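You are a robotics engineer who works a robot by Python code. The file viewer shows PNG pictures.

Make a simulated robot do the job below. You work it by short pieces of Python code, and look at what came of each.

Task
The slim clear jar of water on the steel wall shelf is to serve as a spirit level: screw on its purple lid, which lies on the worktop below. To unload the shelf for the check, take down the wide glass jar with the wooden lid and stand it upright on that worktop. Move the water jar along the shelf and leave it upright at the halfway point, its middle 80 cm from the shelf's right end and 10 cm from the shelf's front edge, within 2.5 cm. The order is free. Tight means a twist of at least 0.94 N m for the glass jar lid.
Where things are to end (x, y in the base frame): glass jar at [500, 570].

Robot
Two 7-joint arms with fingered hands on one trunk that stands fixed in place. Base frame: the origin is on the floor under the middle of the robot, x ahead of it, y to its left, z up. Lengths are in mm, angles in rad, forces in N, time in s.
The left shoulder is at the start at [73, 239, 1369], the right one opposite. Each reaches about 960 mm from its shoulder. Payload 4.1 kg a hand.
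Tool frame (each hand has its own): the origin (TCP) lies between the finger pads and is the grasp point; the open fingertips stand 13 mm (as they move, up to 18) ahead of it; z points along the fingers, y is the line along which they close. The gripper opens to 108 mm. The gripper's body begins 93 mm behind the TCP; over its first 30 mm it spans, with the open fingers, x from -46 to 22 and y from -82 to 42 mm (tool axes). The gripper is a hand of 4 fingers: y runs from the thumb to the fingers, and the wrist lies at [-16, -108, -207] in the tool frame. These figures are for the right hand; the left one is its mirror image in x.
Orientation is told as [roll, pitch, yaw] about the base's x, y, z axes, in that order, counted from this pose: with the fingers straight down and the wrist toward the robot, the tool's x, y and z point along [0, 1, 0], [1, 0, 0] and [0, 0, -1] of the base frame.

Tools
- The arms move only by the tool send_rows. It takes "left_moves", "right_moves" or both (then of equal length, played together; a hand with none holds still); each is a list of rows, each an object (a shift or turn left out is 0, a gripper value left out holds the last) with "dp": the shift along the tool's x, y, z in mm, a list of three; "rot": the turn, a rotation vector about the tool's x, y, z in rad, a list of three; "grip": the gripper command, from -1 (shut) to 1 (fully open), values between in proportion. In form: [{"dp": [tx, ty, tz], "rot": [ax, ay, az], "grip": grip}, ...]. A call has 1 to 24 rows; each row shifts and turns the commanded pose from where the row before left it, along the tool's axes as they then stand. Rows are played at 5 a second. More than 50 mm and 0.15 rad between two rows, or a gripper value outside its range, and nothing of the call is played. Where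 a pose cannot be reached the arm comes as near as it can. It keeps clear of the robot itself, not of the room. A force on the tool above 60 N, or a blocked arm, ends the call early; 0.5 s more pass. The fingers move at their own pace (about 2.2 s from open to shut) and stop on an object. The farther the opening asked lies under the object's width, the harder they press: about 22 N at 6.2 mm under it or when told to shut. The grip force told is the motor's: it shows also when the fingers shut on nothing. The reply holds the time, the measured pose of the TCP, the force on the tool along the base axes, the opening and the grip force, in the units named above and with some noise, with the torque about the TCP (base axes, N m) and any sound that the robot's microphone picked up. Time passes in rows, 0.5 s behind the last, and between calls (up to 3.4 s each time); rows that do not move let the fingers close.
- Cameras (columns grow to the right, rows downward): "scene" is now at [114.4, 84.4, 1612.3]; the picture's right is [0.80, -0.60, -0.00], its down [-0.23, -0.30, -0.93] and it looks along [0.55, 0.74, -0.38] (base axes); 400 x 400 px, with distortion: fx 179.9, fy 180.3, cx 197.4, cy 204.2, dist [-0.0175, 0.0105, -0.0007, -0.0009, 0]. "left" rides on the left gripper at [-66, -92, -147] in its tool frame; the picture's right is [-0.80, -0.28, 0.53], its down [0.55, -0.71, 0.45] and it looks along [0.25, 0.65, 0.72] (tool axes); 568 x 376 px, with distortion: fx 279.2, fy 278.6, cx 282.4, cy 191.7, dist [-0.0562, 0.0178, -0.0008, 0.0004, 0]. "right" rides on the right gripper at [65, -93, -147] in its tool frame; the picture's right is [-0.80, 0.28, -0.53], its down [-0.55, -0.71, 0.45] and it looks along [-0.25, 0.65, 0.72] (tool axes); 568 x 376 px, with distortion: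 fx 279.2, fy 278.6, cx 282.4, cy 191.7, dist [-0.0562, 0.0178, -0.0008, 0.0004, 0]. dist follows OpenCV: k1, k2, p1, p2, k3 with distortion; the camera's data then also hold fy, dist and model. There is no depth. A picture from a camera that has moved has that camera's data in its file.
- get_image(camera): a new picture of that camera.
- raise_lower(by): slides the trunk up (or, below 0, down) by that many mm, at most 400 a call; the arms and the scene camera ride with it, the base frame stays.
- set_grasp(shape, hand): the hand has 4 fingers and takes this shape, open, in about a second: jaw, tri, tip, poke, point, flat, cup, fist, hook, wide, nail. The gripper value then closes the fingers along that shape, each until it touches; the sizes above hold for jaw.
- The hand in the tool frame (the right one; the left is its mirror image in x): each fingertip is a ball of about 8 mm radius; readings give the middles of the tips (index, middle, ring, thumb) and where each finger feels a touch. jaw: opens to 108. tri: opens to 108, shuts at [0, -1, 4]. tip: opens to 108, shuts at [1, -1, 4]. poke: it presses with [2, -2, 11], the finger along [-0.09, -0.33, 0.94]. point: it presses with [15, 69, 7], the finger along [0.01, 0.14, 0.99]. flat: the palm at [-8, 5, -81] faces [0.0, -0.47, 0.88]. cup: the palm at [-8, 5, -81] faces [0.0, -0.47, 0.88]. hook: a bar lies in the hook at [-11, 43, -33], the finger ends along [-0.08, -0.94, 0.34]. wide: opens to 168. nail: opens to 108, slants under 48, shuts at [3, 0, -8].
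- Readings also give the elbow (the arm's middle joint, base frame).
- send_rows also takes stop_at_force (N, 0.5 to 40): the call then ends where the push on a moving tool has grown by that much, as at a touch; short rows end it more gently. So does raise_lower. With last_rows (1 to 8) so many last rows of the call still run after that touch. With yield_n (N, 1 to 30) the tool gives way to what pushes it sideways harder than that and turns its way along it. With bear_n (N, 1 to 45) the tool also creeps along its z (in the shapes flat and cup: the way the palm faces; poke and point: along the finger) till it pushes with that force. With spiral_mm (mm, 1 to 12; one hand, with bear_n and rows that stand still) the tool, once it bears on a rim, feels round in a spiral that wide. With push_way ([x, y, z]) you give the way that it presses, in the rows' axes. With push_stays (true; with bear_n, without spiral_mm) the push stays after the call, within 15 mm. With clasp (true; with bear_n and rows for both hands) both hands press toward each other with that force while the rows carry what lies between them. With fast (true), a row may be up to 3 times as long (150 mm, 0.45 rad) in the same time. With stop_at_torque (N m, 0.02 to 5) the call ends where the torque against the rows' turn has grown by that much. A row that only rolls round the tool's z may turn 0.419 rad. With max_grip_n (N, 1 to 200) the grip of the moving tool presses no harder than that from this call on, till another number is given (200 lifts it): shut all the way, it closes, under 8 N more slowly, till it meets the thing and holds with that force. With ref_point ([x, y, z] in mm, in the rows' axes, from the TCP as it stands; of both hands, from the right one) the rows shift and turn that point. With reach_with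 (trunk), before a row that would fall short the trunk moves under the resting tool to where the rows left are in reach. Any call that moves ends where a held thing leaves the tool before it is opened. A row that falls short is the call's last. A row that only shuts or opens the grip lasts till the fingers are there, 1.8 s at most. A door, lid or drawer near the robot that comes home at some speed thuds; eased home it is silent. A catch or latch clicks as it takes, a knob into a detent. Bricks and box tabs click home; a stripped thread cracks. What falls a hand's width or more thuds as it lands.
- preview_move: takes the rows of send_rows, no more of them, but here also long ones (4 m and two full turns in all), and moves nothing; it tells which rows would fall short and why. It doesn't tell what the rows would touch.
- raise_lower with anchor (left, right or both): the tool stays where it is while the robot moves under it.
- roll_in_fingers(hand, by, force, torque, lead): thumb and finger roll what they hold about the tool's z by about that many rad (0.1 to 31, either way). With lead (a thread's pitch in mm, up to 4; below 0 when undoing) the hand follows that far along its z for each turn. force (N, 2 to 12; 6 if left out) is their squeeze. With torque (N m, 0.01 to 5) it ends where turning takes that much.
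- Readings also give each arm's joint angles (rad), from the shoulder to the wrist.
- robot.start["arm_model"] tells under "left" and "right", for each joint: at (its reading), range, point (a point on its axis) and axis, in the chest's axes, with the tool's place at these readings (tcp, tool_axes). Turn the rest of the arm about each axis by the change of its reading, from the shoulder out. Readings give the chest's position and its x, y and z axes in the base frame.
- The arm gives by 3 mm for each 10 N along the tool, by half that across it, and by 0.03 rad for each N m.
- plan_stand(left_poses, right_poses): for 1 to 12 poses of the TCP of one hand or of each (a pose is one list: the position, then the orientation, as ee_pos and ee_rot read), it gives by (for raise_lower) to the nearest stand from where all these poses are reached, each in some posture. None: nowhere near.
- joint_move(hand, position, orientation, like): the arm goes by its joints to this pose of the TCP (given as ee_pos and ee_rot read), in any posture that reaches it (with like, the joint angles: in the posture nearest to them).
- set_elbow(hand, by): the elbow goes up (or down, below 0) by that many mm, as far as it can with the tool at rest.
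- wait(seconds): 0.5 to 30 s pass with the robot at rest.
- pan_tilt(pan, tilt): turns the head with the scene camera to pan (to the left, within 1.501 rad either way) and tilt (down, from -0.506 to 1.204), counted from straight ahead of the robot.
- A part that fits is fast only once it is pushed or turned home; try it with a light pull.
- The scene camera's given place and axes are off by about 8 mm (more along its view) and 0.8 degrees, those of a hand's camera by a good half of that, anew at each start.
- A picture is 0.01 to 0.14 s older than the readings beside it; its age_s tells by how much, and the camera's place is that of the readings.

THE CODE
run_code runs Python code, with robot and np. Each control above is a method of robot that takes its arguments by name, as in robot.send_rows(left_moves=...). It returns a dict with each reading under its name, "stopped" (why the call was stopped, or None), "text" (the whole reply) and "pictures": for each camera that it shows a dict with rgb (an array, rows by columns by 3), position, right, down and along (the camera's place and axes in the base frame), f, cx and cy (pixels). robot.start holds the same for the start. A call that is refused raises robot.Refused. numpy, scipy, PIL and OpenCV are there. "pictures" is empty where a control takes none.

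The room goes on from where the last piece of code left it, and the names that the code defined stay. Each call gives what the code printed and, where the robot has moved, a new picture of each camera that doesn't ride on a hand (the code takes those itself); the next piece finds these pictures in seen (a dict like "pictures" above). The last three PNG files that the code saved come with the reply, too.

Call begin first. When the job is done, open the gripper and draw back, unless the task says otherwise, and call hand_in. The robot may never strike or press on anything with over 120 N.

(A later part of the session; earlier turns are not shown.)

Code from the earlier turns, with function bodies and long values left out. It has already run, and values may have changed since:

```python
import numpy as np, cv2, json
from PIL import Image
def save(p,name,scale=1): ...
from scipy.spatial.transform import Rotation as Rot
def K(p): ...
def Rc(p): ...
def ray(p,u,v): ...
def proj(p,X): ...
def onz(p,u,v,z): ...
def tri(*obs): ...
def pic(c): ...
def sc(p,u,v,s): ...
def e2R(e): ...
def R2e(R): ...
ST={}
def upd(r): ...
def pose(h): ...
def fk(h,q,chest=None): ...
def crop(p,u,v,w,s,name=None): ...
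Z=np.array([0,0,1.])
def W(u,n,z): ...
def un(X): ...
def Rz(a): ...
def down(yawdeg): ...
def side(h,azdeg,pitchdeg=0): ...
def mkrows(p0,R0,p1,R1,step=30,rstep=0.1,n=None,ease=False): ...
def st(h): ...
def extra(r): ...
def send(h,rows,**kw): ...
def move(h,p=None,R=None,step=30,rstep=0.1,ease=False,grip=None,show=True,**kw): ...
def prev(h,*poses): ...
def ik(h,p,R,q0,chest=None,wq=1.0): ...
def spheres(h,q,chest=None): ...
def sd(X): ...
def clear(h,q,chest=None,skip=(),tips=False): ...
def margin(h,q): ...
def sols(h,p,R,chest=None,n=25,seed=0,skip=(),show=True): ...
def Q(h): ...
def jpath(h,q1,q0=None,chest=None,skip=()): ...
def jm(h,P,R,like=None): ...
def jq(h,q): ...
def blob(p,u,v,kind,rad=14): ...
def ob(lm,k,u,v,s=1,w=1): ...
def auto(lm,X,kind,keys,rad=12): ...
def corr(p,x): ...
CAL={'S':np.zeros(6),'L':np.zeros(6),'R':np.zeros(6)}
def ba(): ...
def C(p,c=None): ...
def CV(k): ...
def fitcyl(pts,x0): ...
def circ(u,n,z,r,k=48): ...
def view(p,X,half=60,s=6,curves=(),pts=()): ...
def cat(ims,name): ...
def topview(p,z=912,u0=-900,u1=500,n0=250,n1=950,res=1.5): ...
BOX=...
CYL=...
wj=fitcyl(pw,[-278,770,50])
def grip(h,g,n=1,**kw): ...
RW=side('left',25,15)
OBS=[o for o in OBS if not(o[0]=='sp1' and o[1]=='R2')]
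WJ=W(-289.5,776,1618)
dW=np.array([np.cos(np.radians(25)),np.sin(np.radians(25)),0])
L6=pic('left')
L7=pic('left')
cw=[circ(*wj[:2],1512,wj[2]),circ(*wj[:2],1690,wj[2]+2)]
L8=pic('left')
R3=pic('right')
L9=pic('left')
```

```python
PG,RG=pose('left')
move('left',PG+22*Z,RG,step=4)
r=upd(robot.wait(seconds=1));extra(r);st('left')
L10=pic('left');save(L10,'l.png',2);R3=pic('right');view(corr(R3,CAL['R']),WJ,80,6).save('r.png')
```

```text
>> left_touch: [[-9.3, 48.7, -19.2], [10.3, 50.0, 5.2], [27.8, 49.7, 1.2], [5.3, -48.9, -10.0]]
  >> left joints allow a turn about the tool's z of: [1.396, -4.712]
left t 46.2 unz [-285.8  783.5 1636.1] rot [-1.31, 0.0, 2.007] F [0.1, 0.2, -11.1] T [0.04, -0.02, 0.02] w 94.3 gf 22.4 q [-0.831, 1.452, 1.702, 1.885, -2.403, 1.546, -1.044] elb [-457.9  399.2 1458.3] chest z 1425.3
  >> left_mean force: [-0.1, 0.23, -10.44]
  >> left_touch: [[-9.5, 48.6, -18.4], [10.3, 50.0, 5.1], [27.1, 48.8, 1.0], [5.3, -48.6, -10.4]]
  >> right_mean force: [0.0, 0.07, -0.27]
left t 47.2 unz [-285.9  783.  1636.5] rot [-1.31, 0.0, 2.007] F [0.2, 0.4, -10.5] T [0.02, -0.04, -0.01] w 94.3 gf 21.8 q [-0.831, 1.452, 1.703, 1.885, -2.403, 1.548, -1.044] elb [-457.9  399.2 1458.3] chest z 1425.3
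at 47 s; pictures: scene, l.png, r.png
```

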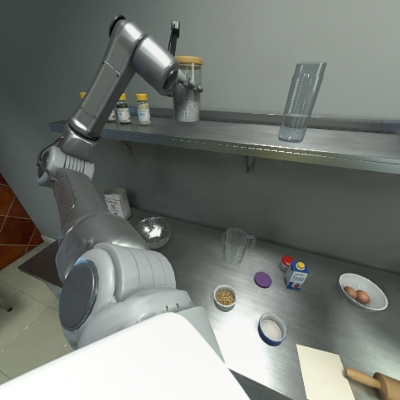

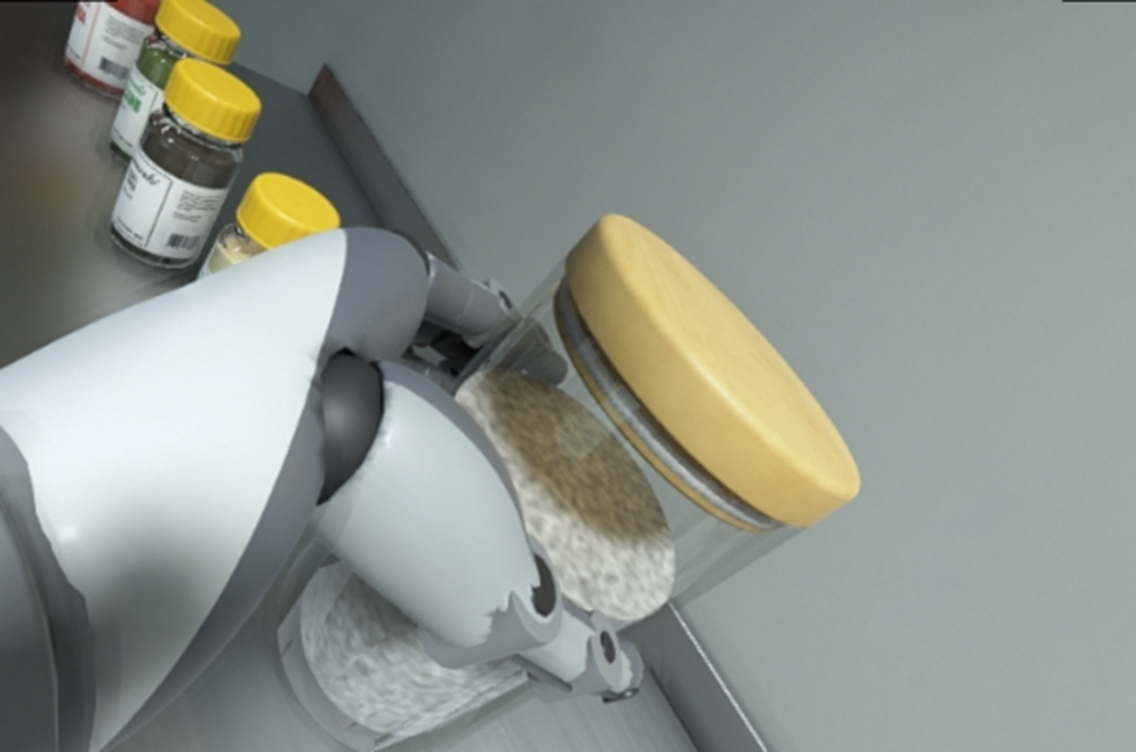

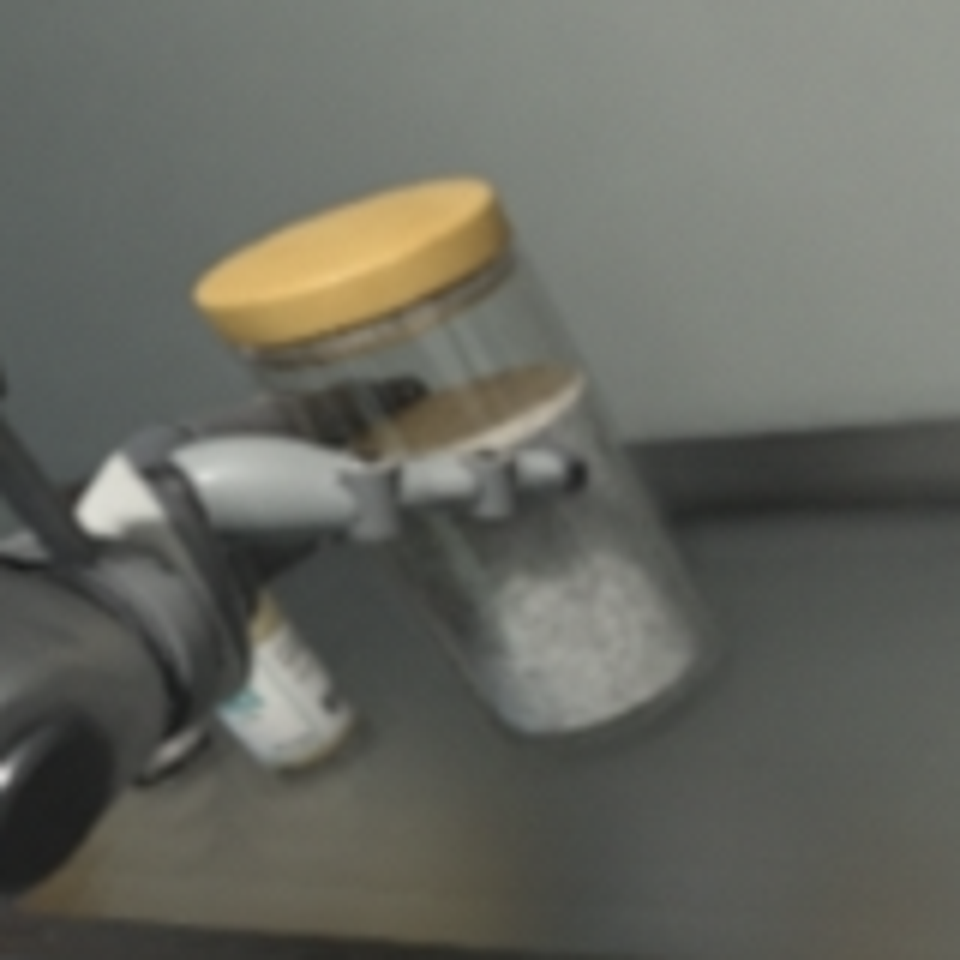

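```python
move('left',W(-335,650,1642),RW,step=20,ease=True)
move('left',W(-375,535,1642),RW,step=20,ease=True)
BOX['whisk']=([-530,380,900],[-250,470,985]);CYL['colander']=(-480,715,900,1015,110);CYL['jug']=(-45,760,900,1090,75);CYL['peas']=(-30,532,900,970,48);CYL['ramekin']=(155,475,900,965,50);CYL['carton']=(228,705,900,1052,42);CYL['red']=(207,785,900,985,36)
for dz in (200,300):
    q=Q('left');ch=np.array(ST['chest position'])-[0,0,dz]
    for P in [W(-375,535,1642-dz),W(-350,560,1250),W(-300,610,1120),W(-240,660,1060),W(-240,660,1016),W(-290,520,1060)]:
        q,e=ik('left',P,RW,q,ch,wq=3);print(dz,un(P),q.round(2),round(e,1),un(fk('left',q,ch)[2][3]),clear('left',q,ch,('wide',)))
```

```text
>> left_touch: [[-10.9, 48.4, -19.1], [10.7, 48.8, 5.0], [26.2, 49.1, 0.7], [5.0, -48.3, -10.6]]
  >> left joints allow a turn about the tool's z of: [1.396, -1.222]
left t 49.9 unz [-336.7  651.5 1641.6] rot [-1.312, 0.0, 2.007] F [0.0, 0.1, -10.8] T [0.01, -0.07, -0.03] w 93.5 gf 22.0 q [-0.833, 1.262, 2.032, 2.093, -2.232, 1.765, -1.213] elb [-485.   345.7 1413.8] chest z 1423.7
  >> left_touch: [[-9.8, 48.7, -19.0], [8.9, 50.2, 4.9], [26.4, 49.9, 1.4], [4.3, -48.3, -9.2]]
  >> left joints allow a turn about the tool's z of: [1.222, -0.524]
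left t 52.4 unz [-375.6  533.7 1642.5] rot [-1.297, 0.002, 2.007] F [-0.2, -0.1, -10.7] T [0.02, -0.09, -0.03] w 91.3 gf 21.9 q [-0.92, 1.122, 2.375, 2.154, -2.005, 1.908, -1.33] elb [-502.5  284.5 1392.3] chest z 1422.5
200 [-375.  535. 1442.] [-0.91  1.12  2.35  2.16 -2.02  1.89 -1.32] 0.0 [-505.4  287.5 1190.4] (158, 'hand', 'shelf')
200 [-350.  560. 1250.] [-0.62  0.62  1.92  2.51 -2.16  1.59 -1.38] 1.7 [-440.5  216.9 1000.4] (77, 'fore', 'top')
200 [-300.  610. 1120.] [ 0.1   0.16  1.86  2.51 -2.43  1.49 -2.16] 19.3 [-164.3  306.2  850.4] (-52, 'fore', 'top')
200 [-240.  660. 1060.] [ 0.49 -0.12  1.9   2.51 -2.62  1.27 -2.53] 0.5 [ 20.2 323.2 878. ] (-62, 'fore', 'top')
200 [-240.  660. 1016.] [ 0.46 -0.22  1.91  2.42 -2.54  1.1  -2.59] 0.0 [ 32.7 284.  874.4] (-41, 'fore', 'top')
200 [-290.  520. 1060.] [ 0.52  0.07  2.57  2.51 -2.09  1.72 -2.77] 23.3 [-20.3 364.2 878.6] (-99, 'fore', 'top')
300 [-375.  535. 1342.] [-0.91  1.12  2.35  2.16 -2.02  1.89 -1.32] 0.0 [-505.4  287.5 1090.4] (75, 'fore', 'whisk')
300 [-350.  560. 1250.] [-0.74  0.95  2.1   2.38 -2.09  1.79 -1.26] 0.0 [-490.3  274.1 1009.1] (44, 'fore', 'whisk')
300 [-300.  610. 1120.] [-0.83  0.73  1.61  2.51 -2.37  1.4  -1.04] 19.9 [-480.8  204.8  969.1] (59, 'fore', 'whisk')
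300 [-240.  660. 1060.] [-1.15  1.13  1.23  2.51 -2.75  1.41 -0.34] 27.0 [-509.1  281.1 1123.4] (69, 'hand', 'whisk')
300 [-240.  660. 1016.] [ 0.97  0.15  2.23  2.51 -2.65  1.54 -3.  ] 24.1 [ 83.3 470.9 899.9] (-79, 'fore', 'top')
300 [-290.  520. 1060.] [ 0.02  0.32  2.2   2.51 -2.06  1.78 -2.14] 61.9 [-230.3  314.3  766.2] (-49, 'fore', 'top')
at 52 s; pictures: scene
```

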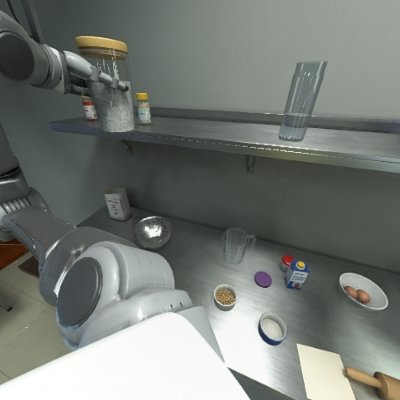

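```python
L11=pic('left');cat([Image.fromarray(L10['rgb']).resize((852,564)),Image.fromarray(L11['rgb']).resize((852,564))],'l.png');print(ST['left_fingertips'])
def sim(h,wps,q=None,skip=(),ch=None,sub=4):
    q=Q(h) if q is None else q;ch=np.array(ST['chest position']) if ch is None else np.array(ch)
    p0,R0,_=fk(h,q,ch)
    for P,R,cz in wps:
        worst=(1e9,);em=0;c0=ch[2]
        for t in np.arange(1,sub+1)/sub:
            ch=np.array([ch[0],ch[1],c0+(cz-c0)*t])
            Rt=R0@Rot.from_rotvec(t*Rot.from_matrix(R0.T@R).as_rotvec()).as_matrix()
            q,e=ik(h,p0+(P-p0)*t,Rt,q,ch,wq=3);worst=min(worst,clear(h,q,ch,skip));em=max(em,e)
        p0,R0=P,R
        print(un(P),cz,q.round(2),'err',round(em,1),'elb',un(fk(h,q,ch)[2][3]).round(),worst)
    return q
s=lambda a:side('left',a,15)
print('A');sim('left',[(W(-400,540,1550),s(10),1422),(W(-420,540,1330),s(5),1422),(W(-330,650,1200),s(10),1422),(W(-230,710,1120),s(10),1422),(W(-230,710,1016),s(10),1422)],skip=('wide',))
print('B');sim('left',[(W(-375,535,1342),s(25),1122),(W(-330,700,1342),s(10),1122),(W(-330,700,1300),s(10),1350),(W(-230,710,1120),s(10),1350),(W(-230,710,1016),s(10),1350)],skip=('wide',))
```

```text
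[[-8.8, 54.6, 4.0], [7.9, 55.5, 4.1], [26.5, 55.4, 1.2], [5.6, -53.1, 2.3]]
A
[-400.  540. 1550.] 1422 [-0.61  0.86  2.18  2.1  -1.85  1.71 -1.71] err 0.0 elb [-470.  277. 1260.] (148, 'hand', 'shelf')
[-420.  540. 1330.] 1422 [-0.28  0.33  2.05  2.08 -1.81  1.54 -2.34] err 0.0 elb [-312.  232. 1087.] (115, 'fore', 'whisk')
[-330.  650. 1200.] 1422 [ 0.05  0.04  1.82  2.11 -2.14  1.23 -2.59] err 0.0 elb [-144.  260. 1040.] (79, 'fore', 'top')
[-230.  710. 1120.] 1422 [ 0.23 -0.16  1.69  2.01 -2.25  0.95 -2.81] err 0.0 elb [ -39.  255. 1048.] (79, 'fore', 'top')
[-230.  710. 1016.] 1422 [-0.08 -0.16  1.28  1.7  -1.91  0.49 -3.  ] err 0.1 elb [-113.  182. 1040.] (16, 'fore', 'whisk')
B
[-375.  535. 1342.] 1122 [-0.91  1.12  2.36  2.16 -2.02  1.89 -1.32] err 0.0 elb [-505.  288. 1090.] (75, 'fore', 'whisk')
[-330.  700. 1342.] 1122 [-0.77  1.25  1.9   1.87 -2.06  1.47 -1.43] err 0.0 elb [-485.  355. 1095.] (48, 'fore', 'whisk')
[-330.  700. 1300.] 1350 [-0.61  0.62  1.42  2.17 -2.25  1.04 -1.57] err 0.0 elb [-431.  232. 1117.] (59, 'fore', 'whisk')
[-230.  710. 1120.] 1350 [-0.44  0.23  1.03  2.21 -2.64  0.76 -1.66] err 0.0 elb [-308.  182. 1014.] (54, 'fore', 'whisk')
[-230.  710. 1016.] 1350 [-0.49  0.16  0.88  1.99 -2.67  0.42 -1.72] err 0.0 elb [-294.  150. 1011.] (1, 'fore', 'whisk')
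at 52 s; pictures: l.png
```

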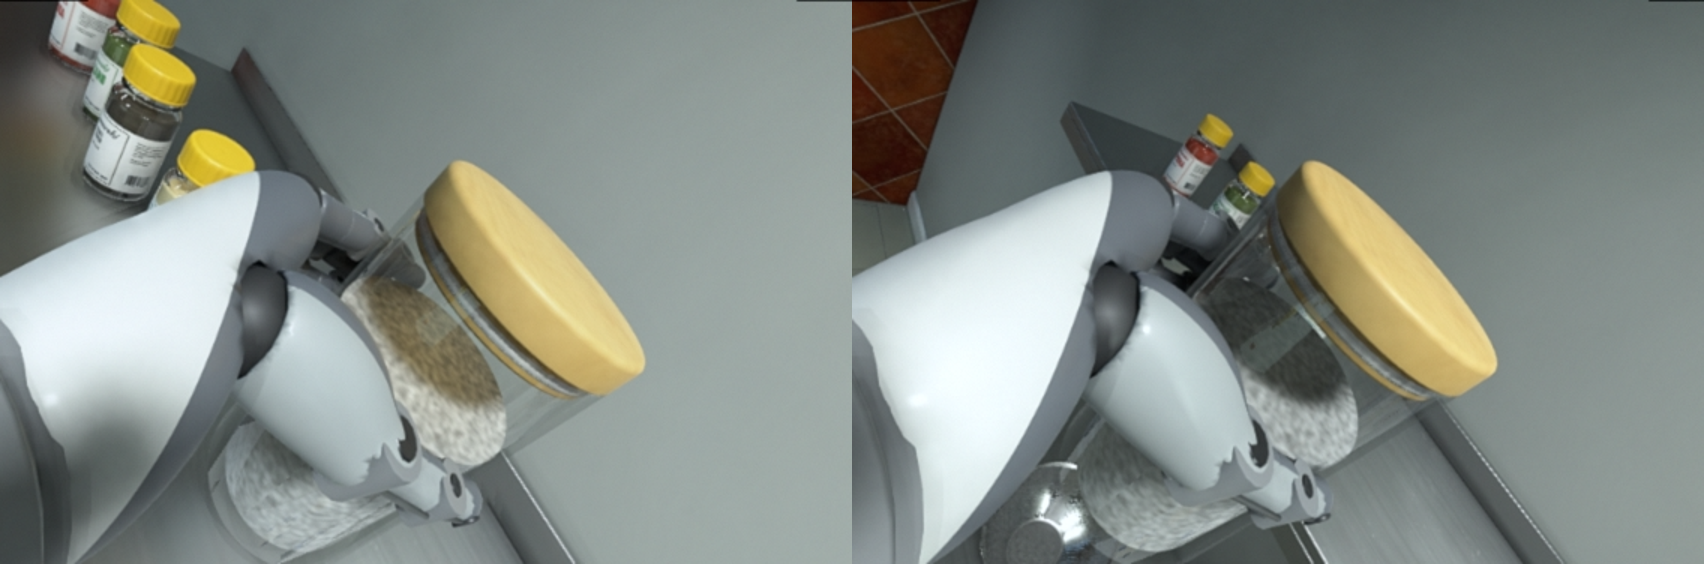

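```python
s=lambda a:side('left',a,15)
r=prev('left',(W(-400,535,1550),s(12)),(W(-420,540,1330),s(5)),(W(-330,650,1200),s(10)),(W(-230,710,1120),s(10)),(W(-230,710,1016),s(10)))
move('left',W(-400,535,1550),s(12),step=20,rstep=0.05,ease=True);print(clear('left',Q('left'),None,('wide',)))
move('left',W(-420,540,1330),s(5),step=25,rstep=0.05,ease=True);print(clear('left',Q('left'),None,('wide',)))
```

```text
every row is in reach
left fingertips at the last pose, as now bent (base frame): [[341.0, 721.0, 1026.0], [336.0, 720.0, 1008.0], [329.0, 719.0, 992.0], [354.0, 614.0, 1011.0]]
  >> left_touch: [[-9.5, 49.5, -18.8], [9.9, 49.9, 5.4], [27.3, 49.0, 1.9], [5.2, -49.3, -9.5]]
  >> left joints allow a turn about the tool's z of: [1.047, -5.236]
left t 54.5 unz [-399.9  535.6 1550. ] rot [-1.314, 0.002, 1.779] F [0.1, -0.6, -10.7] T [0.0, -0.05, 0.0] w 91.1 gf 22.0 q [-0.689, 0.805, 2.175, 2.138, -1.824, 1.635, -1.653] elb [-472.7  242.9 1268.7] chest z 1427.1
(157, 'hand', 'shelf')
  >> left_touch: [[-10.3, 49.6, -19.1], [9.3, 50.9, 4.9], [25.9, 49.9, 1.1], [4.8, -49.6, -10.3]]
  >> left joints allow a turn about the tool's z of: [0.524, -5.76]
left t 57.4 unz [-420.1  539.9 1330.3] rot [-1.304, 0.0, 1.659] F [0.8, -0.3, -11.2] T [0.01, -0.06, -0.01] w 91.2 gf 21.8 q [-0.346, 0.297, 2.002, 2.084, -1.777, 1.47, -2.318] elb [-319.1  204.4 1094. ] chest z 1423.3
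(139, 'fore', 'whisk')
at 57 s; pictures: scene
```

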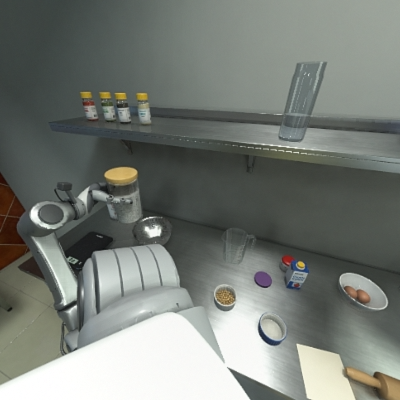

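```python
move('left',W(-330,650,1220),s(10),step=22,rstep=0.05,ease=True);print(clear('left',Q('left'),None,('wide',)))
r=upd(robot.set_elbow(hand='left',by=90));extra(r);st('left');print(clear('left',Q('left'),None,('wide',)))
q=sim('left',[(W(-230,700,1120),s(12),1422),(W(-230,700,1016),s(12),1422)],skip=('wide',))
```

```text
>> left_touch: [[-9.7, 49.8, -19.3], [9.7, 49.6, 3.7], [26.9, 49.0, 1.2], [5.1, -48.4, -10.2]]
  >> left joints allow a turn about the tool's z of: [0.349, -5.76]
left t 60.3 unz [-329.4  651.6 1222.1] rot [-1.313, -0.001, 1.743] F [-1.0, 0.1, -11.9] T [0.0, -0.07, -0.03] w 91.1 gf 21.9 q [-0.017, 0.066, 1.768, 2.145, -2.14, 1.215, -2.485] elb [-168.2  248.4 1041.5] chest z 1424.4
(86, 'fore', 'whisk')
  >> left_touch: [[-9.4, 48.9, -18.9], [8.9, 49.2, 5.1], [27.8, 50.4, 0.9], [5.0, -48.8, -10.6]]
left t 61.9 unz [-329.3  651.7 1221.8] rot [-1.317, 0.001, 1.747] F [0.3, -0.4, -11.2] T [0.01, -0.07, 0.0] w 91.0 gf 21.8 q [-0.675, 0.225, 1.187, 2.149, -2.215, 0.634, -1.859] elb [-355.8  109.  1138.1] chest z 1423.5
(180, 'cam', 'shelf')
[-230.  700. 1120.] 1422 [-0.39  0.04  1.02  2.08 -2.58  0.56 -1.92] err 0.0 elb [-242.  149. 1064.] (87, 'fore', 'whisk')
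[-230.  700. 1016.] 1422 [-0.46  0.07  0.83  1.8  -2.55  0.21 -1.94] err 0.0 elb [-260.  136. 1072.] (19, 'fore', 'whisk')
at 62 s; pictures: scene
```

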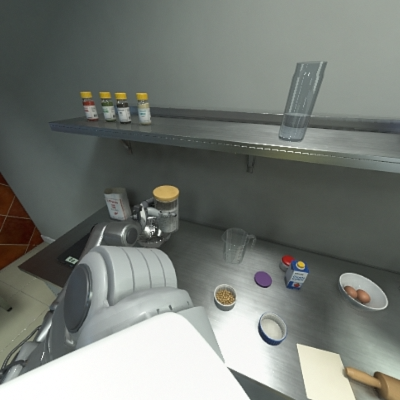

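```python
move('left',W(-230,700,1130),s(12),step=22,rstep=0.05,ease=True)
move('left',W(-230,700,1060),s(12),step=15,rstep=0.05,ease=True);print(clear('left',Q('left'),None,('wide',)))
R3=pic('right');view(corr(R3,CAL['R']),W(-230,600,1000),110,5).save('r.png')
L=pic('left');save(L,'l.png',2)
```

```text
>> left_touch: [[-10.5, 48.6, -19.3], [9.0, 50.1, 4.0], [26.9, 50.6, 0.8], [5.0, -48.7, -10.5]]
  >> left joints allow a turn about the tool's z of: [2.269, -6.283]
left t 65.2 unz [-230.   699.3 1130.5] rot [-1.309, 0.0, 1.773] F [1.0, 0.7, -11.4] T [0.0, -0.06, -0.02] w 91.0 gf 21.8 q [-0.405, 0.059, 1.025, 2.108, -2.58, 0.578, -1.887] elb [-251.7  145.8 1066.7] chest z 1422.7
  >> left_touch: [[-10.0, 49.5, -17.6], [9.2, 49.9, 4.2], [26.7, 50.2, 0.8], [5.0, -48.2, -9.9]]
  >> left joints allow a turn about the tool's z of: [2.269, -6.283]
left t 67.3 unz [-231.3  701.4 1057.6] rot [-1.303, -0.006, 1.784] F [-0.1, -0.6, -11.2] T [0.01, -0.06, 0.01] w 91.1 gf 22.1 q [-0.445, 0.042, 0.911, 1.936, -2.58, 0.349, -1.925] elb [-251.2  130.6 1069.5] chest z 1422.7
(52, 'fore', 'whisk')
at 67 s; pictures: scene, r.png, l.png
```

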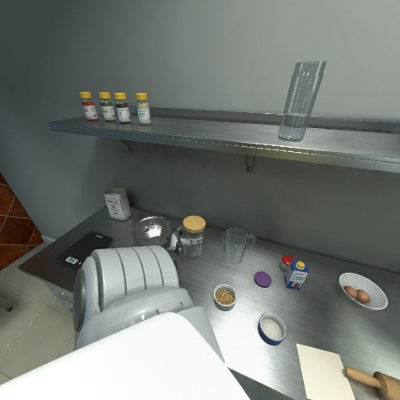

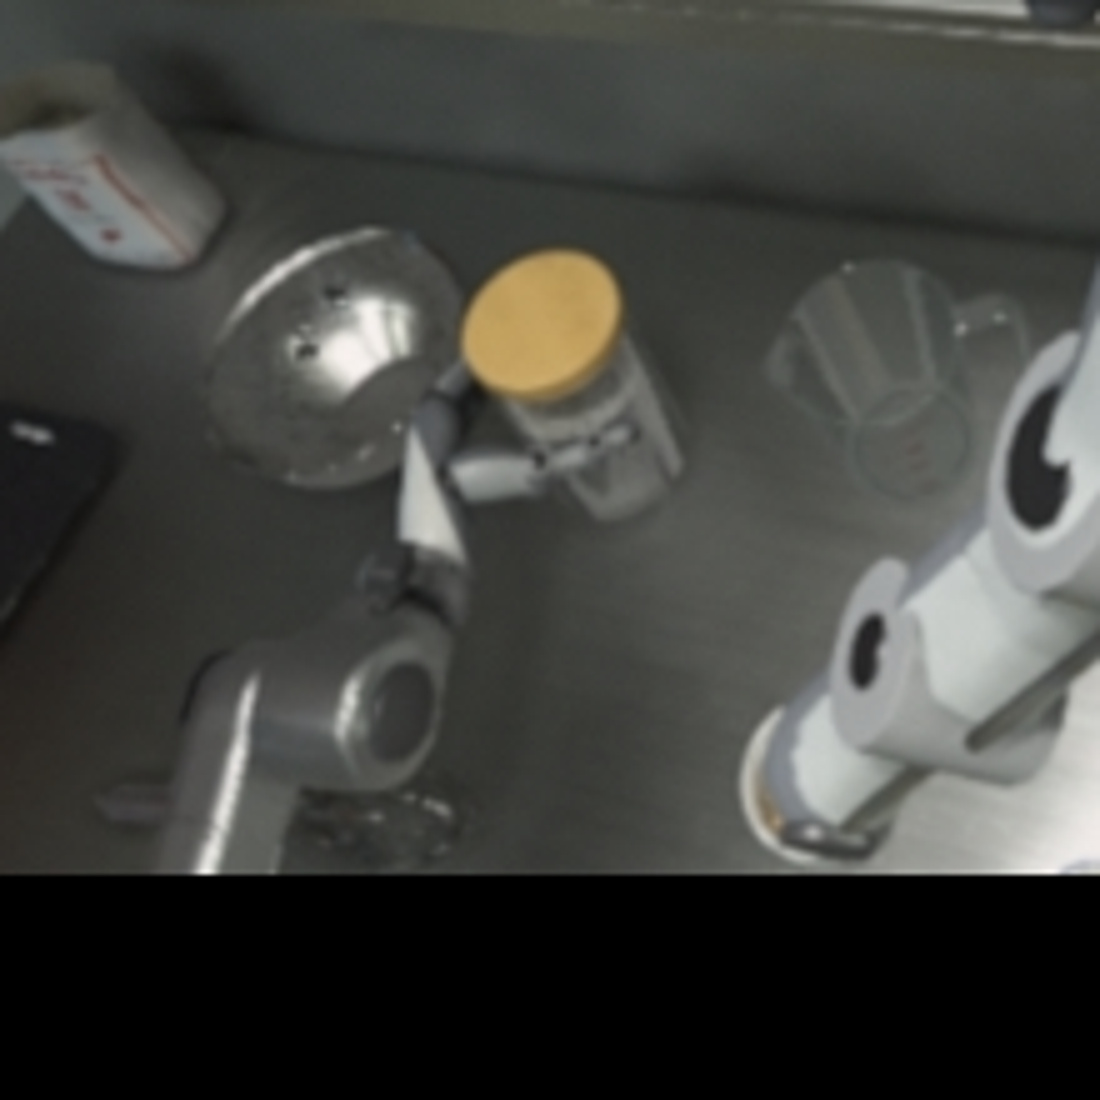

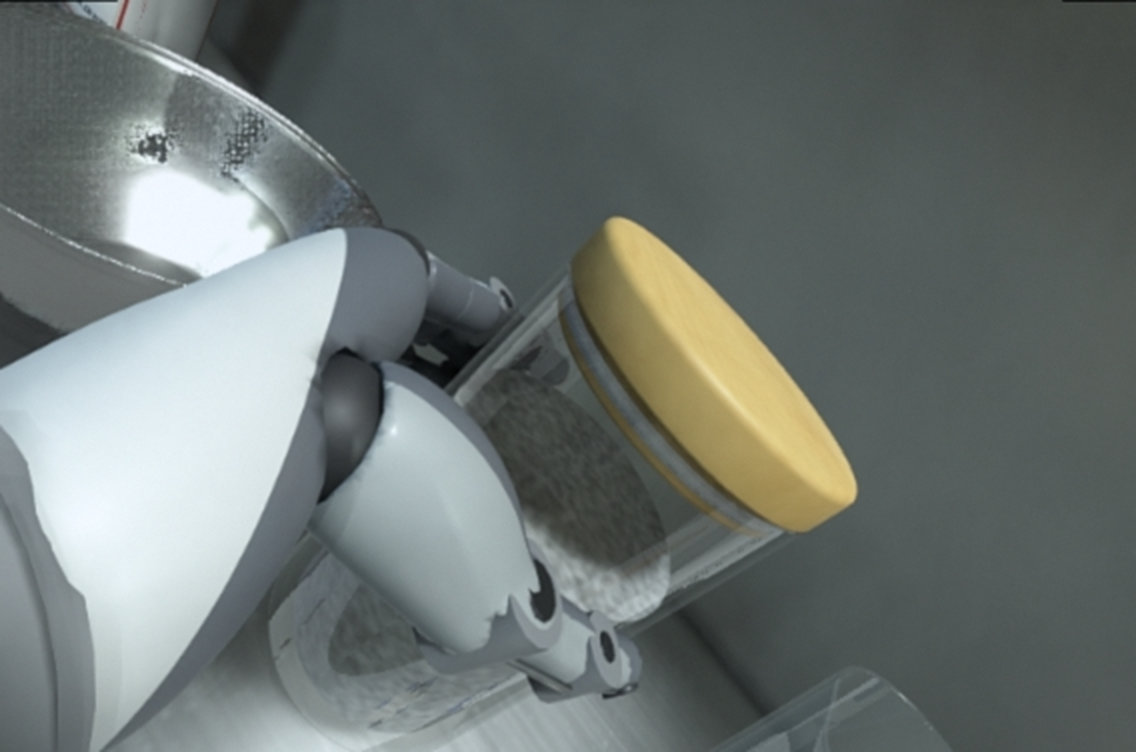

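```python
r=move('left',W(-230,700,995),s(12),step=3,stop_at_force=7)
r=upd(robot.wait(seconds=0.6));extra(r);st('left')
```

```text
>> left_touch: [[-11.0, 49.3, -18.9], [9.2, 50.4, 4.3], [25.4, 49.9, 1.7], [5.1, -48.0, -9.7]]
  >> left joints allow a turn about the tool's z of: [2.094, -6.283]
  >> stopped in row 16 (left hand): the force on the tool changed by as much as was asked; the commanded pose now lies on the row's line, as far along as the tool got
STOPPED stopped in row 16 (left hand): the force on the tool changed by as much as was asked; the commanded pose now lies on the row's line, as far along as the tool got
left t 71.1 unz [-229.5  698.8 1017.3] rot [-1.312, 0.003, 1.781] F [0.5, 0.2, -7.2] T [-0.01, -0.13, 0.02] w 90.6 gf 22.3 q [-0.466, 0.061, 0.834, 1.815, -2.566, 0.208, -1.92] elb [-258.2  130.9 1072.7] chest z 1422.5
  >> left_mean force: [-0.37, -0.45, -7.44]
  >> left_touch: [[-11.0, 49.2, -18.5], [9.1, 49.6, 4.0], [26.2, 49.9, 1.1], [5.0, -47.9, -10.2]]
  >> right_mean force: [0.09, 0.04, 0.2]
left t 71.7 unz [-229.2  699.2 1017.5] rot [-1.312, 0.003, 1.781] F [0.0, -0.5, -7.8] T [-0.06, -0.16, 0.0] w 90.6 gf 22.3 q [-0.464, 0.061, 0.836, 1.815, -2.567, 0.208, -1.92] elb [-258.2  131.2 1076.5] chest z 1422.6
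at 72 s; pictures: scene
```

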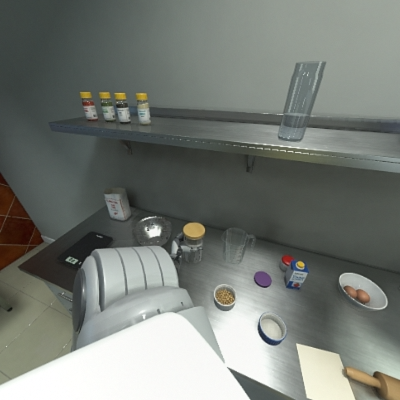

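```python
def nudge(h,d,rv=None,n=1,still=3,**kw):
    p,R=pose(h);row={'dp':(R.T@np.array(d,float)/n).tolist()}
    if rv is not None: row['rot']=(R.T@np.array(rv,float)/n).tolist()
    return send(h,[row]*n+[{}]*still,**kw)
for i in range(4):
    r=nudge('left',[0,0,-0.9]);st('left')
    if r['left_mean force'][2]>-1.5: break
```

```text
>> left_mean force: [-0.62, -0.46, -5.92]
  >> left_touch: [[-10.9, 48.7, -18.3], [9.1, 49.9, 4.2], [26.1, 50.2, 0.6], [5.2, -47.6, -10.1]]
  >> right_mean force: [-0.06, 0.14, -0.24]
  >> left joints allow a turn about the tool's z of: [2.094, -6.283]
left t 73.0 unz [-229.6  698.4 1017. ] rot [-1.313, 0.003, 1.785] F [-0.4, 0.1, -6.2] T [-0.08, -0.18, -0.03] w 90.6 gf 22.1 q [-0.466, 0.063, 0.834, 1.813, -2.566, 0.206, -1.92] elb [-260.   131.2 1074.5] chest z 1422.6
  >> left_mean force: [-0.64, -0.44, -5.66]
  >> left_touch: [[-11.2, 48.2, -18.7], [8.9, 50.1, 3.7], [26.2, 50.5, 1.7], [4.5, -47.8, -10.3]]
  >> right_mean force: [-0.08, -0.04, 0.02]
  >> left joints allow a turn about the tool's z of: [2.094, -6.283]
left t 74.3 unz [-229.6  698.6 1017.1] rot [-1.312, 0.001, 1.781] F [-0.2, -0.7, -5.7] T [0.02, -0.16, 0.0] w 90.5 gf 21.6 q [-0.466, 0.063, 0.834, 1.813, -2.566, 0.204, -1.92] elb [-260.   131.2 1074.5] chest z 1422.6
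  >> left_mean force: [-1.76, -0.05, -2.3]
  >> left_touch: [[-10.3, 49.0, -17.4], [8.8, 50.2, 4.8], [25.5, 50.7, 0.7], [4.9, -47.5, -10.4]]
  >> right_mean force: [0.13, 0.13, -0.02]
  >> left joints allow a turn about the tool's z of: [2.094, -6.283]
left t 75.6 unz [-228.7  699.1 1017.2] rot [-1.313, 0.003, 1.782] F [-2.4, 0.7, -1.8] T [-0.09, -0.14, -0.01] w 91.9 gf 21.7 q [-0.464, 0.063, 0.834, 1.81, -2.566, 0.204, -1.918] elb [-260.1  135.5 1077.1] chest z 1423.5
  >> left_mean force: [-2.45, 0.07, -0.32]
  >> left_touch: [[-11.5, 48.7, -17.6], [9.2, 49.5, 4.9], [25.7, 50.0, 1.2], [5.1, -48.2, -9.3]]
  >> right_mean force: [-0.07, -0.26, -0.06]
  >> left joints allow a turn about the tool's z of: [2.094, -6.283]
left t 76.9 unz [-228.9  699.  1017. ] rot [-1.313, 0.003, 1.782] F [-2.4, 0.9, -0.1] T [-0.07, -0.16, -0.01] w 91.8 gf 22.4 q [-0.464, 0.065, 0.833, 1.808, -2.566, 0.204, -1.918] elb [-260.   134.7 1076.2] chest z 1423.5
at 77 s; pictures: scene
```

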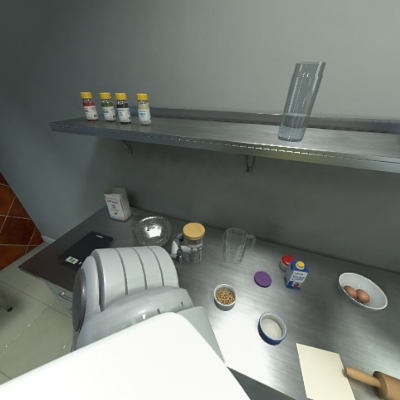

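```python
r=send('left',[{'grip':g} for g in (0.05,0.1,0.15,0.2,0.3,0.45,0.58,0.58)]);st('left')
p,R=pose('left');d=np.array([np.cos(np.radians(12)),np.sin(np.radians(12)),0])
if ST['left_gripper_width']>120:
    move('left',p-95*d+75*Z,R,step=10,stop_at_force=4);print(clear('left',Q('left'),None,('wide',)))
L=pic('left');save(L,'l.png',2)
```

```text
>> left_mean force: [-0.35, 0.3, -1.27]
  >> right_mean force: [-0.08, -0.11, 0.15]
  >> left joints allow a turn about the tool's z of: [2.094, -6.283]
left t 81.6 unz [-230.9  698.8 1016. ] rot [-1.311, -0.005, 1.784] F [0.8, 0.6, -0.7] T [-0.02, 0.0, 0.04] w 133.8 gf 0.1 q [-0.468, 0.065, 0.831, 1.808, -2.569, 0.195, -1.922] elb [-259.1  131.9 1076. ] chest z 1423.5
  >> left joints allow a turn about the tool's z of: [2.269, -5.585]
left t 86.8 unz [-281.1  620.3 1087.5] rot [-1.311, -0.005, 1.784] F [-0.7, -0.2, 0.4] T [-0.01, -0.04, 0.04] w 133.8 gf 0.1 q [-0.721, 0.044, 0.867, 2.046, -2.421, 0.264, -1.874] elb [-307.    55.6 1125.6] chest z 1423.5
(83, 'hand', 'whisk')
at 87 s; pictures: scene, l.png
```

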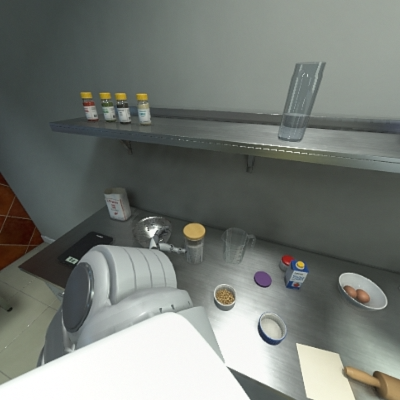

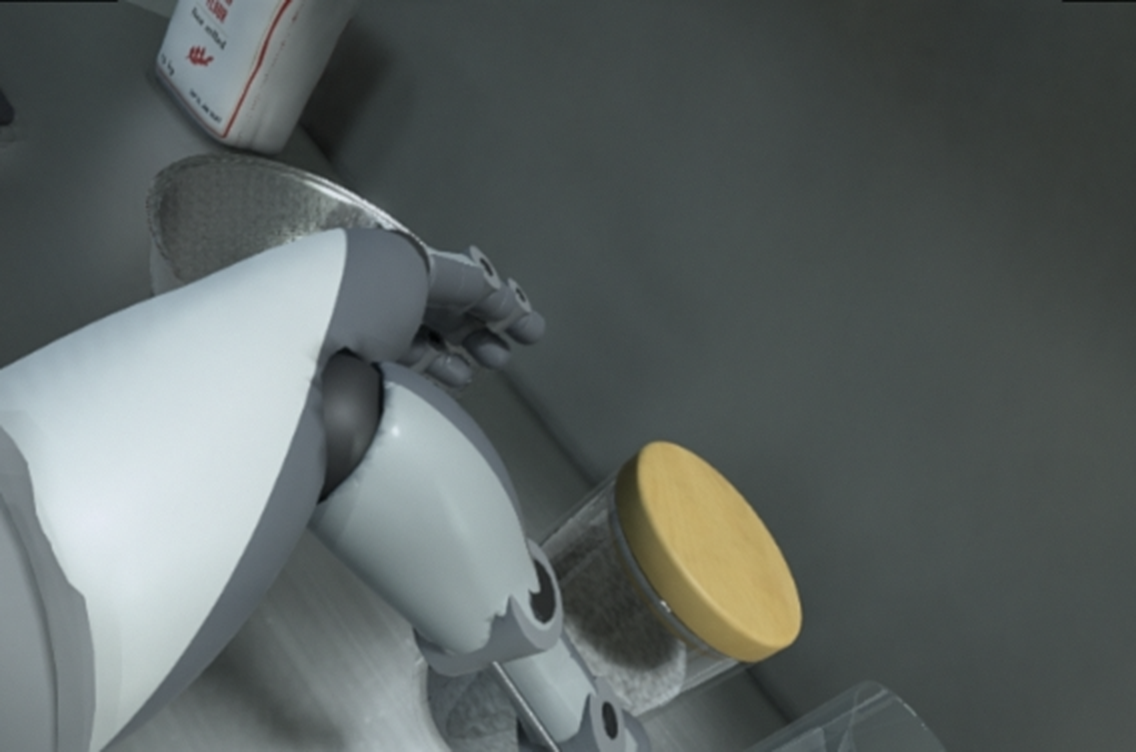

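```python
CYL['wide']=(-233,692,900,1095,52);BOX['top'][1][2]=916
move('left',W(-290,610,1180),step=20,ease=True)
CH=np.array([2.4,1.5,1428.])
PS=W(60,716,1688)
for nm,q0 in dict(B=[2.28,0.3,1.46,1.08,-1.6,-1.75,-0.63],B2=[2.66,0.38,2.19,1.13,-2.3,-1.31,-0.48],B3=[2.68,0.36,1.97,1.48,1.,1.28,2.26],C=[-0.59,2.38,1.28,1.31,1.77,-1.65,0.69]).items():
    print(nm)
    for ys in (range(20,170,25),range(-5,-130,-25)):
        q=np.array(q0)
        for y in ys:
            q,e=ik('left',PS,down(y),q,CH,wq=3)
            if e>3: break
            print(' ',y,q.round(2),'m %.2f'%margin('left',q),un(fk('left',q,CH)[2][3]).round(),clear('left',q,CH,('water',)))
```

```text
>> left joints allow a turn about the tool's z of: [2.269, -5.76]
left t 88.8 unz [-290.   611.6 1181.3] rot [-1.311, -0.003, 1.784] F [-0.1, 0.3, 0.6] T [0.04, 0.01, 0.01] w 133.8 gf 0.0 q [-0.721, 0.063, 1.07, 2.258, -2.377, 0.541, -1.791] elb [-317.5   56.7 1126.1] chest z 1423.5
B
  20 [ 2.27  0.28  1.46  1.14 -1.6  -1.75 -0.67] m 0.26 [ 143.  391. 1708.] (179, 'hand', 'wall')
  45 [ 2.18  0.21  1.35  1.16 -1.71 -1.7  -0.29] m 0.31 [ 170.  394. 1675.] (184, 'hand', 'wall')
  70 [ 2.09  0.2   1.25  1.08 -1.84 -1.75  0.12] m 0.26 [ 181.  410. 1647.] (189, 'hand', 'wall')
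  95 [ 2.03  0.25  1.18  0.92 -1.96 -1.89  0.54] m 0.12 [ 172.  434. 1632.] (180, 'fore', 'shelf')
  120 [ 2.1   0.31  1.46  0.71 -2.32 -2.01  1.03] m 0.00 [ 151.  439. 1657.] (155, 'cam', 'wall')
  -5 [ 2.33  0.39  1.57  1.04 -1.52 -1.87 -0.99] m 0.14 [ 104.  404. 1732.] (175, 'hand', 'wall')
  -30 [ 2.37  0.52  1.72  0.86 -1.51 -2.01 -1.25] m 0.00 [  58.  427. 1747.] (172, 'hand', 'wall')
  -55 [ 2.5   0.74  2.34  0.59 -2.   -2.01 -1.39] m 0.00 [ -18.  446. 1764.] (139, 'fore', 'wall')
B2
  20 [ 2.67  0.36  2.19  1.19 -2.29 -1.28 -0.51] m 0.30 [  68.  313. 1798.] (179, 'hand', 'wall')
  45 [ 2.56  0.22  2.05  1.21 -2.33 -1.28 -0.11] m 0.41 [ 122.  311. 1764.] (184, 'hand', 'wall')
  70 [ 2.42  0.16  1.91  1.15 -2.42 -1.39  0.31] m 0.44 [ 157.  330. 1727.] (189, 'hand', 'wall')
  95 [ 2.3   0.18  1.82  1.   -2.52 -1.61  0.72] m 0.34 [ 167.  366. 1698.] (193, 'hand', 'wall')
  120 [ 2.21  0.28  1.78  0.75 -2.59 -1.91  1.13] m 0.10 [ 150.  414. 1683.] (155, 'cam', 'wall')
  -5 [ 2.72  0.52  2.33  1.09 -2.29 -1.4  -0.85] m 0.23 [  12.  339. 1813.] (175, 'hand', 'wall')
  -30 [ 2.7   0.68  2.48  0.9  -2.31 -1.61 -1.12] m 0.08 [ -28.  383. 1806.] (172, 'hand', 'wall')
  -55 [ 2.55  0.79  2.57  0.61 -2.23 -1.93 -1.36] m 0.00 [ -36.  441. 1772.] (139, 'fore', 'wall')
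B3
  20 [2.69 0.34 1.98 1.54 1.01 1.25 2.23] m 0.28 [  63.  300. 1803.] (179, 'hand', 'wall')
  45 [2.58 0.2  1.83 1.55 0.96 1.25 2.63] m 0.37 [ 119.  297. 1770.] (184, 'hand', 'wall')
  70 [2.35 0.13 1.54 1.47 0.96 1.44 3.  ] m 0.00 [ 172.  333. 1711.] (189, 'hand', 'wall')
  -5 [2.75 0.5  2.11 1.44 0.99 1.37 1.9 ] m 0.22 [   6.  327. 1819.] (175, 'hand', 'wall')
  -30 [2.73 0.67 2.23 1.25 0.93 1.57 1.63] m 0.24 [ -38.  371. 1813.] (172, 'hand', 'wall')
  -55 [2.63 0.81 2.35 0.99 0.88 1.85 1.39] m 0.16 [ -60.  426. 1787.] (139, 'fore', 'wall')
C
  20 [-0.58  2.34  1.28  1.39  1.77 -1.65  0.73] m 0.22 [-230.  480. 1684.] (175, 'fore', 'shelf')
  45 [-0.56  2.43  1.19  1.39  1.67 -1.79  1.13] m 0.14 [-206.  472. 1701.] (184, 'hand', 'wall')
  70 [-0.58  2.55  1.11  1.3   1.66 -1.96  1.47] m 0.02 [-164.  464. 1717.] (189, 'hand', 'wall')
  -5 [-0.65  2.32  1.38  1.27  1.95 -1.59  0.27] m 0.24 [-233.  487. 1675.] (164, 'fore', 'shelf')
  -30 [-0.76  2.37  1.5   1.04  2.16 -1.67 -0.22] m 0.19 [-209.  495. 1675.] (158, 'fore', 'shelf')
  -55 [-0.87  2.55  1.67  0.61  2.25 -1.94 -0.72] m 0.01 [-139.  498. 1683.] (139, 'fore', 'wall')
at 89 s; pictures: scene
```

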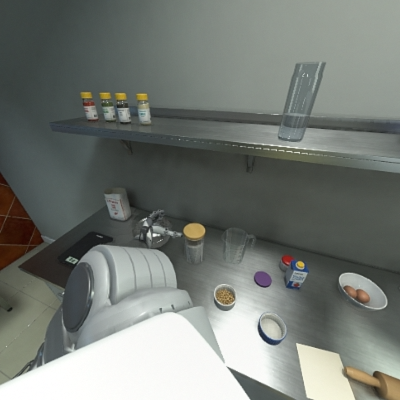

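```python
for cz in (1420,1280):
  for y in (20,45):
    print(cz,y);s_=sols('left',W(107,677,930),down(y),np.array([2.4,1.5,cz]),n=20,skip=('top',))
```

```text
1420 20
[ 0.04  0.48 -0.2   1.84  0.09 -1.24  0.69] m 0.67 elb [-209.   371.4 1079.6] (38, 'fore', 'whisk')
[ 0.24  1.04 -0.84  1.88  0.2  -1.06  1.41] m 0.64 elb [-273.4  507.7 1218.5] (46, 'hand', 'jug')
[ 1.05  1.24 -2.04  1.86  0.07 -0.82  2.25] m 0.52 elb [-180.6  603.2 1387.2] (25, 'fore', 'shelf')
[ 0.13  0.02  0.24  1.81 -0.09 -1.29  0.14] m 0.42 elb [ -73.1  284.2 1044.4] (46, 'hand', 'jug')
[ 0.48  1.18 -0.89  1.74 -2.63  0.95 -1.87] m 0.24 elb [-249.4  558.7 1291.5] (46, 'hand', 'jug')
[ 1.02  1.23 -1.66  1.75 -2.66  0.82 -1.39] m 0.21 elb [-175.4  604.3 1387.5] (24, 'fore', 'shelf')
[ 0.18  0.96 -0.38  1.74 -2.68  1.08 -2.25] m 0.18 elb [-270.1  495.5 1200.2] (46, 'hand', 'jug')
[ 1.56  0.03  2.57  1.73 -0.48 -0.86 -1.8 ] m 0.00 elb [ 216.2  441.4 1387.4] (46, 'hand', 'jug')
[ 0.61 -0.4   1.07  1.78 -0.33 -1.2  -0.59] m 0.00 elb [ 126.3  259.8 1122.9] (46, 'hand', 'jug')
1420 45
[ 0.19  0.79 -0.64  1.84  0.09 -1.45  1.55] m 0.56 elb [-231.8  466.3 1148.5] (48, 'hand', 'jug')
[ 1.17  1.13 -2.13  1.91  0.37 -1.09  2.54] m 0.44 elb [-130.6  610.6 1391.9] (17, 'fore', 'shelf')
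[ 1.12  1.13 -1.75  1.71 -2.51  1.09 -1.04] m 0.35 elb [-127.8  610.2 1386.6] (22, 'fore', 'shelf')
[ 0.19 -0.09  0.27  1.72 -0.47 -1.31  0.55] m 0.31 elb [ -27.6  267.5 1049.9] (48, 'hand', 'jug')
[ 0.85  1.15 -1.36  1.72 -2.58  1.2  -1.24] m 0.28 elb [-175.7  595.3 1337.7] (48, 'hand', 'jug')
[ 0.61  1.11 -1.01  1.73 -2.66  1.29 -1.43] m 0.21 elb [-208.3  571.8 1288.2] (48, 'hand', 'jug')
[ 1.6  -0.08  2.57  1.72 -0.48 -0.52 -1.35] m 0.00 elb [ 238.8  403.1 1387.9] (48, 'hand', 'jug')
[ 0.16 -0.05  0.54  1.87  2.86  1.34 -2.91] m 0.00 elb [ -54.1  275.5 1045.6] (48, 'hand', 'jug')
[ 0.47 -0.4   0.81  1.7  -0.65 -1.1   0.13] m 0.00 elb [  99.3  236.5 1102. ] (48, 'hand', 'jug')
1280 20
[ 0.96  1.46 -1.28  1.95 -2.35  0.98 -1.74] m 0.51 elb [-245.5  586.3 1298.5] (46, 'hand', 'jug')
[ 0.67  1.41 -0.9   1.95 -2.36  1.08 -1.88] m 0.50 elb [-267.   575.3 1250.7] (46, 'hand', 'jug')
[ 1.35  1.44 -1.78  1.95 -2.38  0.86 -1.55] m 0.49 elb [-209.2  594.2 1351.2] (46, 'hand', 'jug')
[ 0.29  1.17 -0.32  1.94 -2.44  1.3  -2.19] m 0.42 elb [-284.   537.2 1140.1] (42, 'fore', 'wide')
[ 0.15  0.69 -0.19  2.13  0.3  -1.58  0.81] m 0.38 elb [-226.8  447.2  990.5] (-41, 'fore', 'whisk')
[ 0.37  1.28 -0.79  2.17  0.46 -1.23  1.44] m 0.34 elb [-290.   547.5 1174.7] (46, 'hand', 'jug')
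[ 1.17  1.48 -1.86  2.17  0.36 -0.94  1.93] m 0.34 elb [-239.3  587.5 1321.2] (46, 'hand', 'jug')
[ 1.46  1.44 -2.24  2.16  0.29 -0.85  2.11] m 0.32 elb [-208.6  592.7 1361.2] (46, 'hand', 'jug')
[ 0.44 -0.15  0.53  2.03 -0.26 -1.67 -0.19] m 0.25 elb [ 49.8 309.7 944.7] (30, 'fore', 'ramekin')
[ 1.53 -0.31  2.32  2.18  2.73  1.22  1.55] m 0.09 elb [ 259.4  330.  1208.1] (46, 'hand', 'jug')
1280 45
[ 1.42  1.32 -1.83  1.93 -2.29  1.17 -1.15] m 0.57 elb [-162.5  605.  1350.7] (48, 'hand', 'jug')
[ 0.79  1.31 -0.98  1.94 -2.41  1.43 -1.46] m 0.45 elb [-226.4  589.9 1239. ] (48, 'hand', 'jug')
[ 0.39  1.09 -0.72  2.15  0.42 -1.66  1.71] m 0.35 elb [-248.2  543.5 1117.1] (35, 'fore', 'wide')
[ 1.39  1.35 -2.07  2.19  0.56 -1.21  2.34] m 0.32 elb [-180.7  602.9 1340.9] (48, 'hand', 'jug')
[ 0.35 -0.04  0.27  1.97 -0.46 -1.7   0.41] m 0.30 elb [  5.2 319.9 929.4] (34, 'fore', 'ramekin')
[ 1.57 -0.4   2.04  1.91 -0.92 -0.87 -0.66] m 0.00 elb [ 269.1  299.8 1219.2] (48, 'hand', 'jug')
[ 1.9  -0.04  2.57  1.91 -0.8  -0.54 -1.23] m 0.00 elb [ 246.9  383.7 1366.4] (48, 'hand', 'jug')
[ 0.3   0.06  0.53  2.12  2.86  1.76 -2.96] m 0.00 elb [-40.7 340.1 923.1] (16, 'fore', 'peas')
[ 1.61 -0.4   2.37  2.17  2.66  0.87  1.99] m 0.00 elb [ 271.2  293.  1223.3] (48, 'hand', 'jug')
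[ 0.69 -0.4   0.84  1.94 -0.75 -1.42 -0.04] m 0.00 elb [ 148.6  268.7 1002.8] (42, 'fore', 'ramekin')
at 89 s; pictures: none, as the robot has not moved
```

```python
for P,R in [(W(50,560,1200),down(10)),(W(0,560,1250),Rot.from_rotvec(W(0.5,0,0)).as_matrix()@down(10)),(W(-100,600,1270),Rot.from_rotvec(W(0.8,-0.3,0)).as_matrix()@down(10))]:
    for q0 in ([-0.2,0.6,-0.1,2.2,0.3,-1.6,0.9],[-0.6,0.6,0.4,2.2,0.6,-1.3,0.9]):
        q,e=ik('left',P,R,q0,wq=3);print(un(P),un(R[:,2]),q.round(2),round(e,1),un(fk('left',q)[2][3]));jpath('left',q)
```

```text
[  50.  560. 1200.] [ 0.  0. -1.] [ 0.19  0.66  0.08  2.51  0.59 -2.01  0.67] 43.1 [-214.1  455.  1135.1]
dev 269 clear (-12, 'tip', 'shelf') zmin 1184 [[-292.0, 609.0, 1184.0], [-202.0, 606.0, 1398.0], [-263.0, 623.0, 1446.0], [-215.0, 712.0, 1350.0], [-41.0, 713.0, 1246.0], [63.0, 596.0, 1187.0]]
[  50.  560. 1200.] [ 0.  0. -1.] [ 0.19  0.66  0.08  2.51  0.59 -2.01  0.67] 43.1 [-214.1  455.  1135.1]
dev 269 clear (-12, 'tip', 'shelf') zmin 1184 [[-292.0, 609.0, 1184.0], [-202.0, 606.0, 1398.0], [-263.0, 623.0, 1446.0], [-215.0, 712.0, 1350.0], [-41.0, 714.0, 1246.0], [63.0, 596.0, 1187.0]]
[  -0.  560. 1250.] [-0.   0.5 -0.9] [ 2.34  0.74  2.42  2.51 -0.77 -1.3  -3.  ] 61.5 [   2.4  482.  1721.9]
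dev 461 clear (-19, 'tip', 'shelf') zmin 1150 [[-292.0, 609.0, 1184.0], [-264.0, 608.0, 1505.0], [-394.0, 415.0, 1589.0], [-462.0, 322.0, 1372.0], [-295.0, 444.0, 1161.0], [-7.0, 608.0, 1248.0]]
[  -0.  560. 1250.] [-0.   0.5 -0.9] [-1.15  1.89  0.31  2.51 -0.37 -1.1   1.94] 75.2 [-374.3  484.4 1530.1]
dev 245 clear (8, 'tip', 'shelf') zmin 1184 [[-292.0, 609.0, 1184.0], [-186.0, 618.0, 1360.0], [-122.0, 612.0, 1442.0], [-62.0, 636.0, 1424.0], [-6.0, 642.0, 1329.0], [3.0, 616.0, 1211.0]]
[-100.  600. 1270.] [ 0.3  0.7 -0.7] [-1.05  0.96  0.39  2.51 -0.75 -0.57  1.59] 0.4 [-503.4  234.2 1343.5]
dev 129 clear (69, 'tip', 'shelf') zmin 1184 [[-292.0, 609.0, 1184.0], [-218.0, 609.0, 1302.0], [-186.0, 601.0, 1368.0], [-165.0, 608.0, 1372.0], [-133.0, 614.0, 1331.0], [-100.0, 600.0, 1270.0]]
[-100.  600. 1270.] [ 0.3  0.7 -0.7] [-1.05  0.96  0.39  2.51 -0.75 -0.57  1.58] 0.4 [-503.4  234.1 1343.3]
dev 129 clear (69, 'tip', 'shelf') zmin 1184 [[-292.0, 609.0, 1184.0], [-218.0, 609.0, 1302.0], [-186.0, 601.0, 1368.0], [-165.0, 608.0, 1372.0], [-134.0, 614.0, 1331.0], [-100.0, 600.0, 1270.0]]
at 89 s; pictures: none, as the robot has not moved
```

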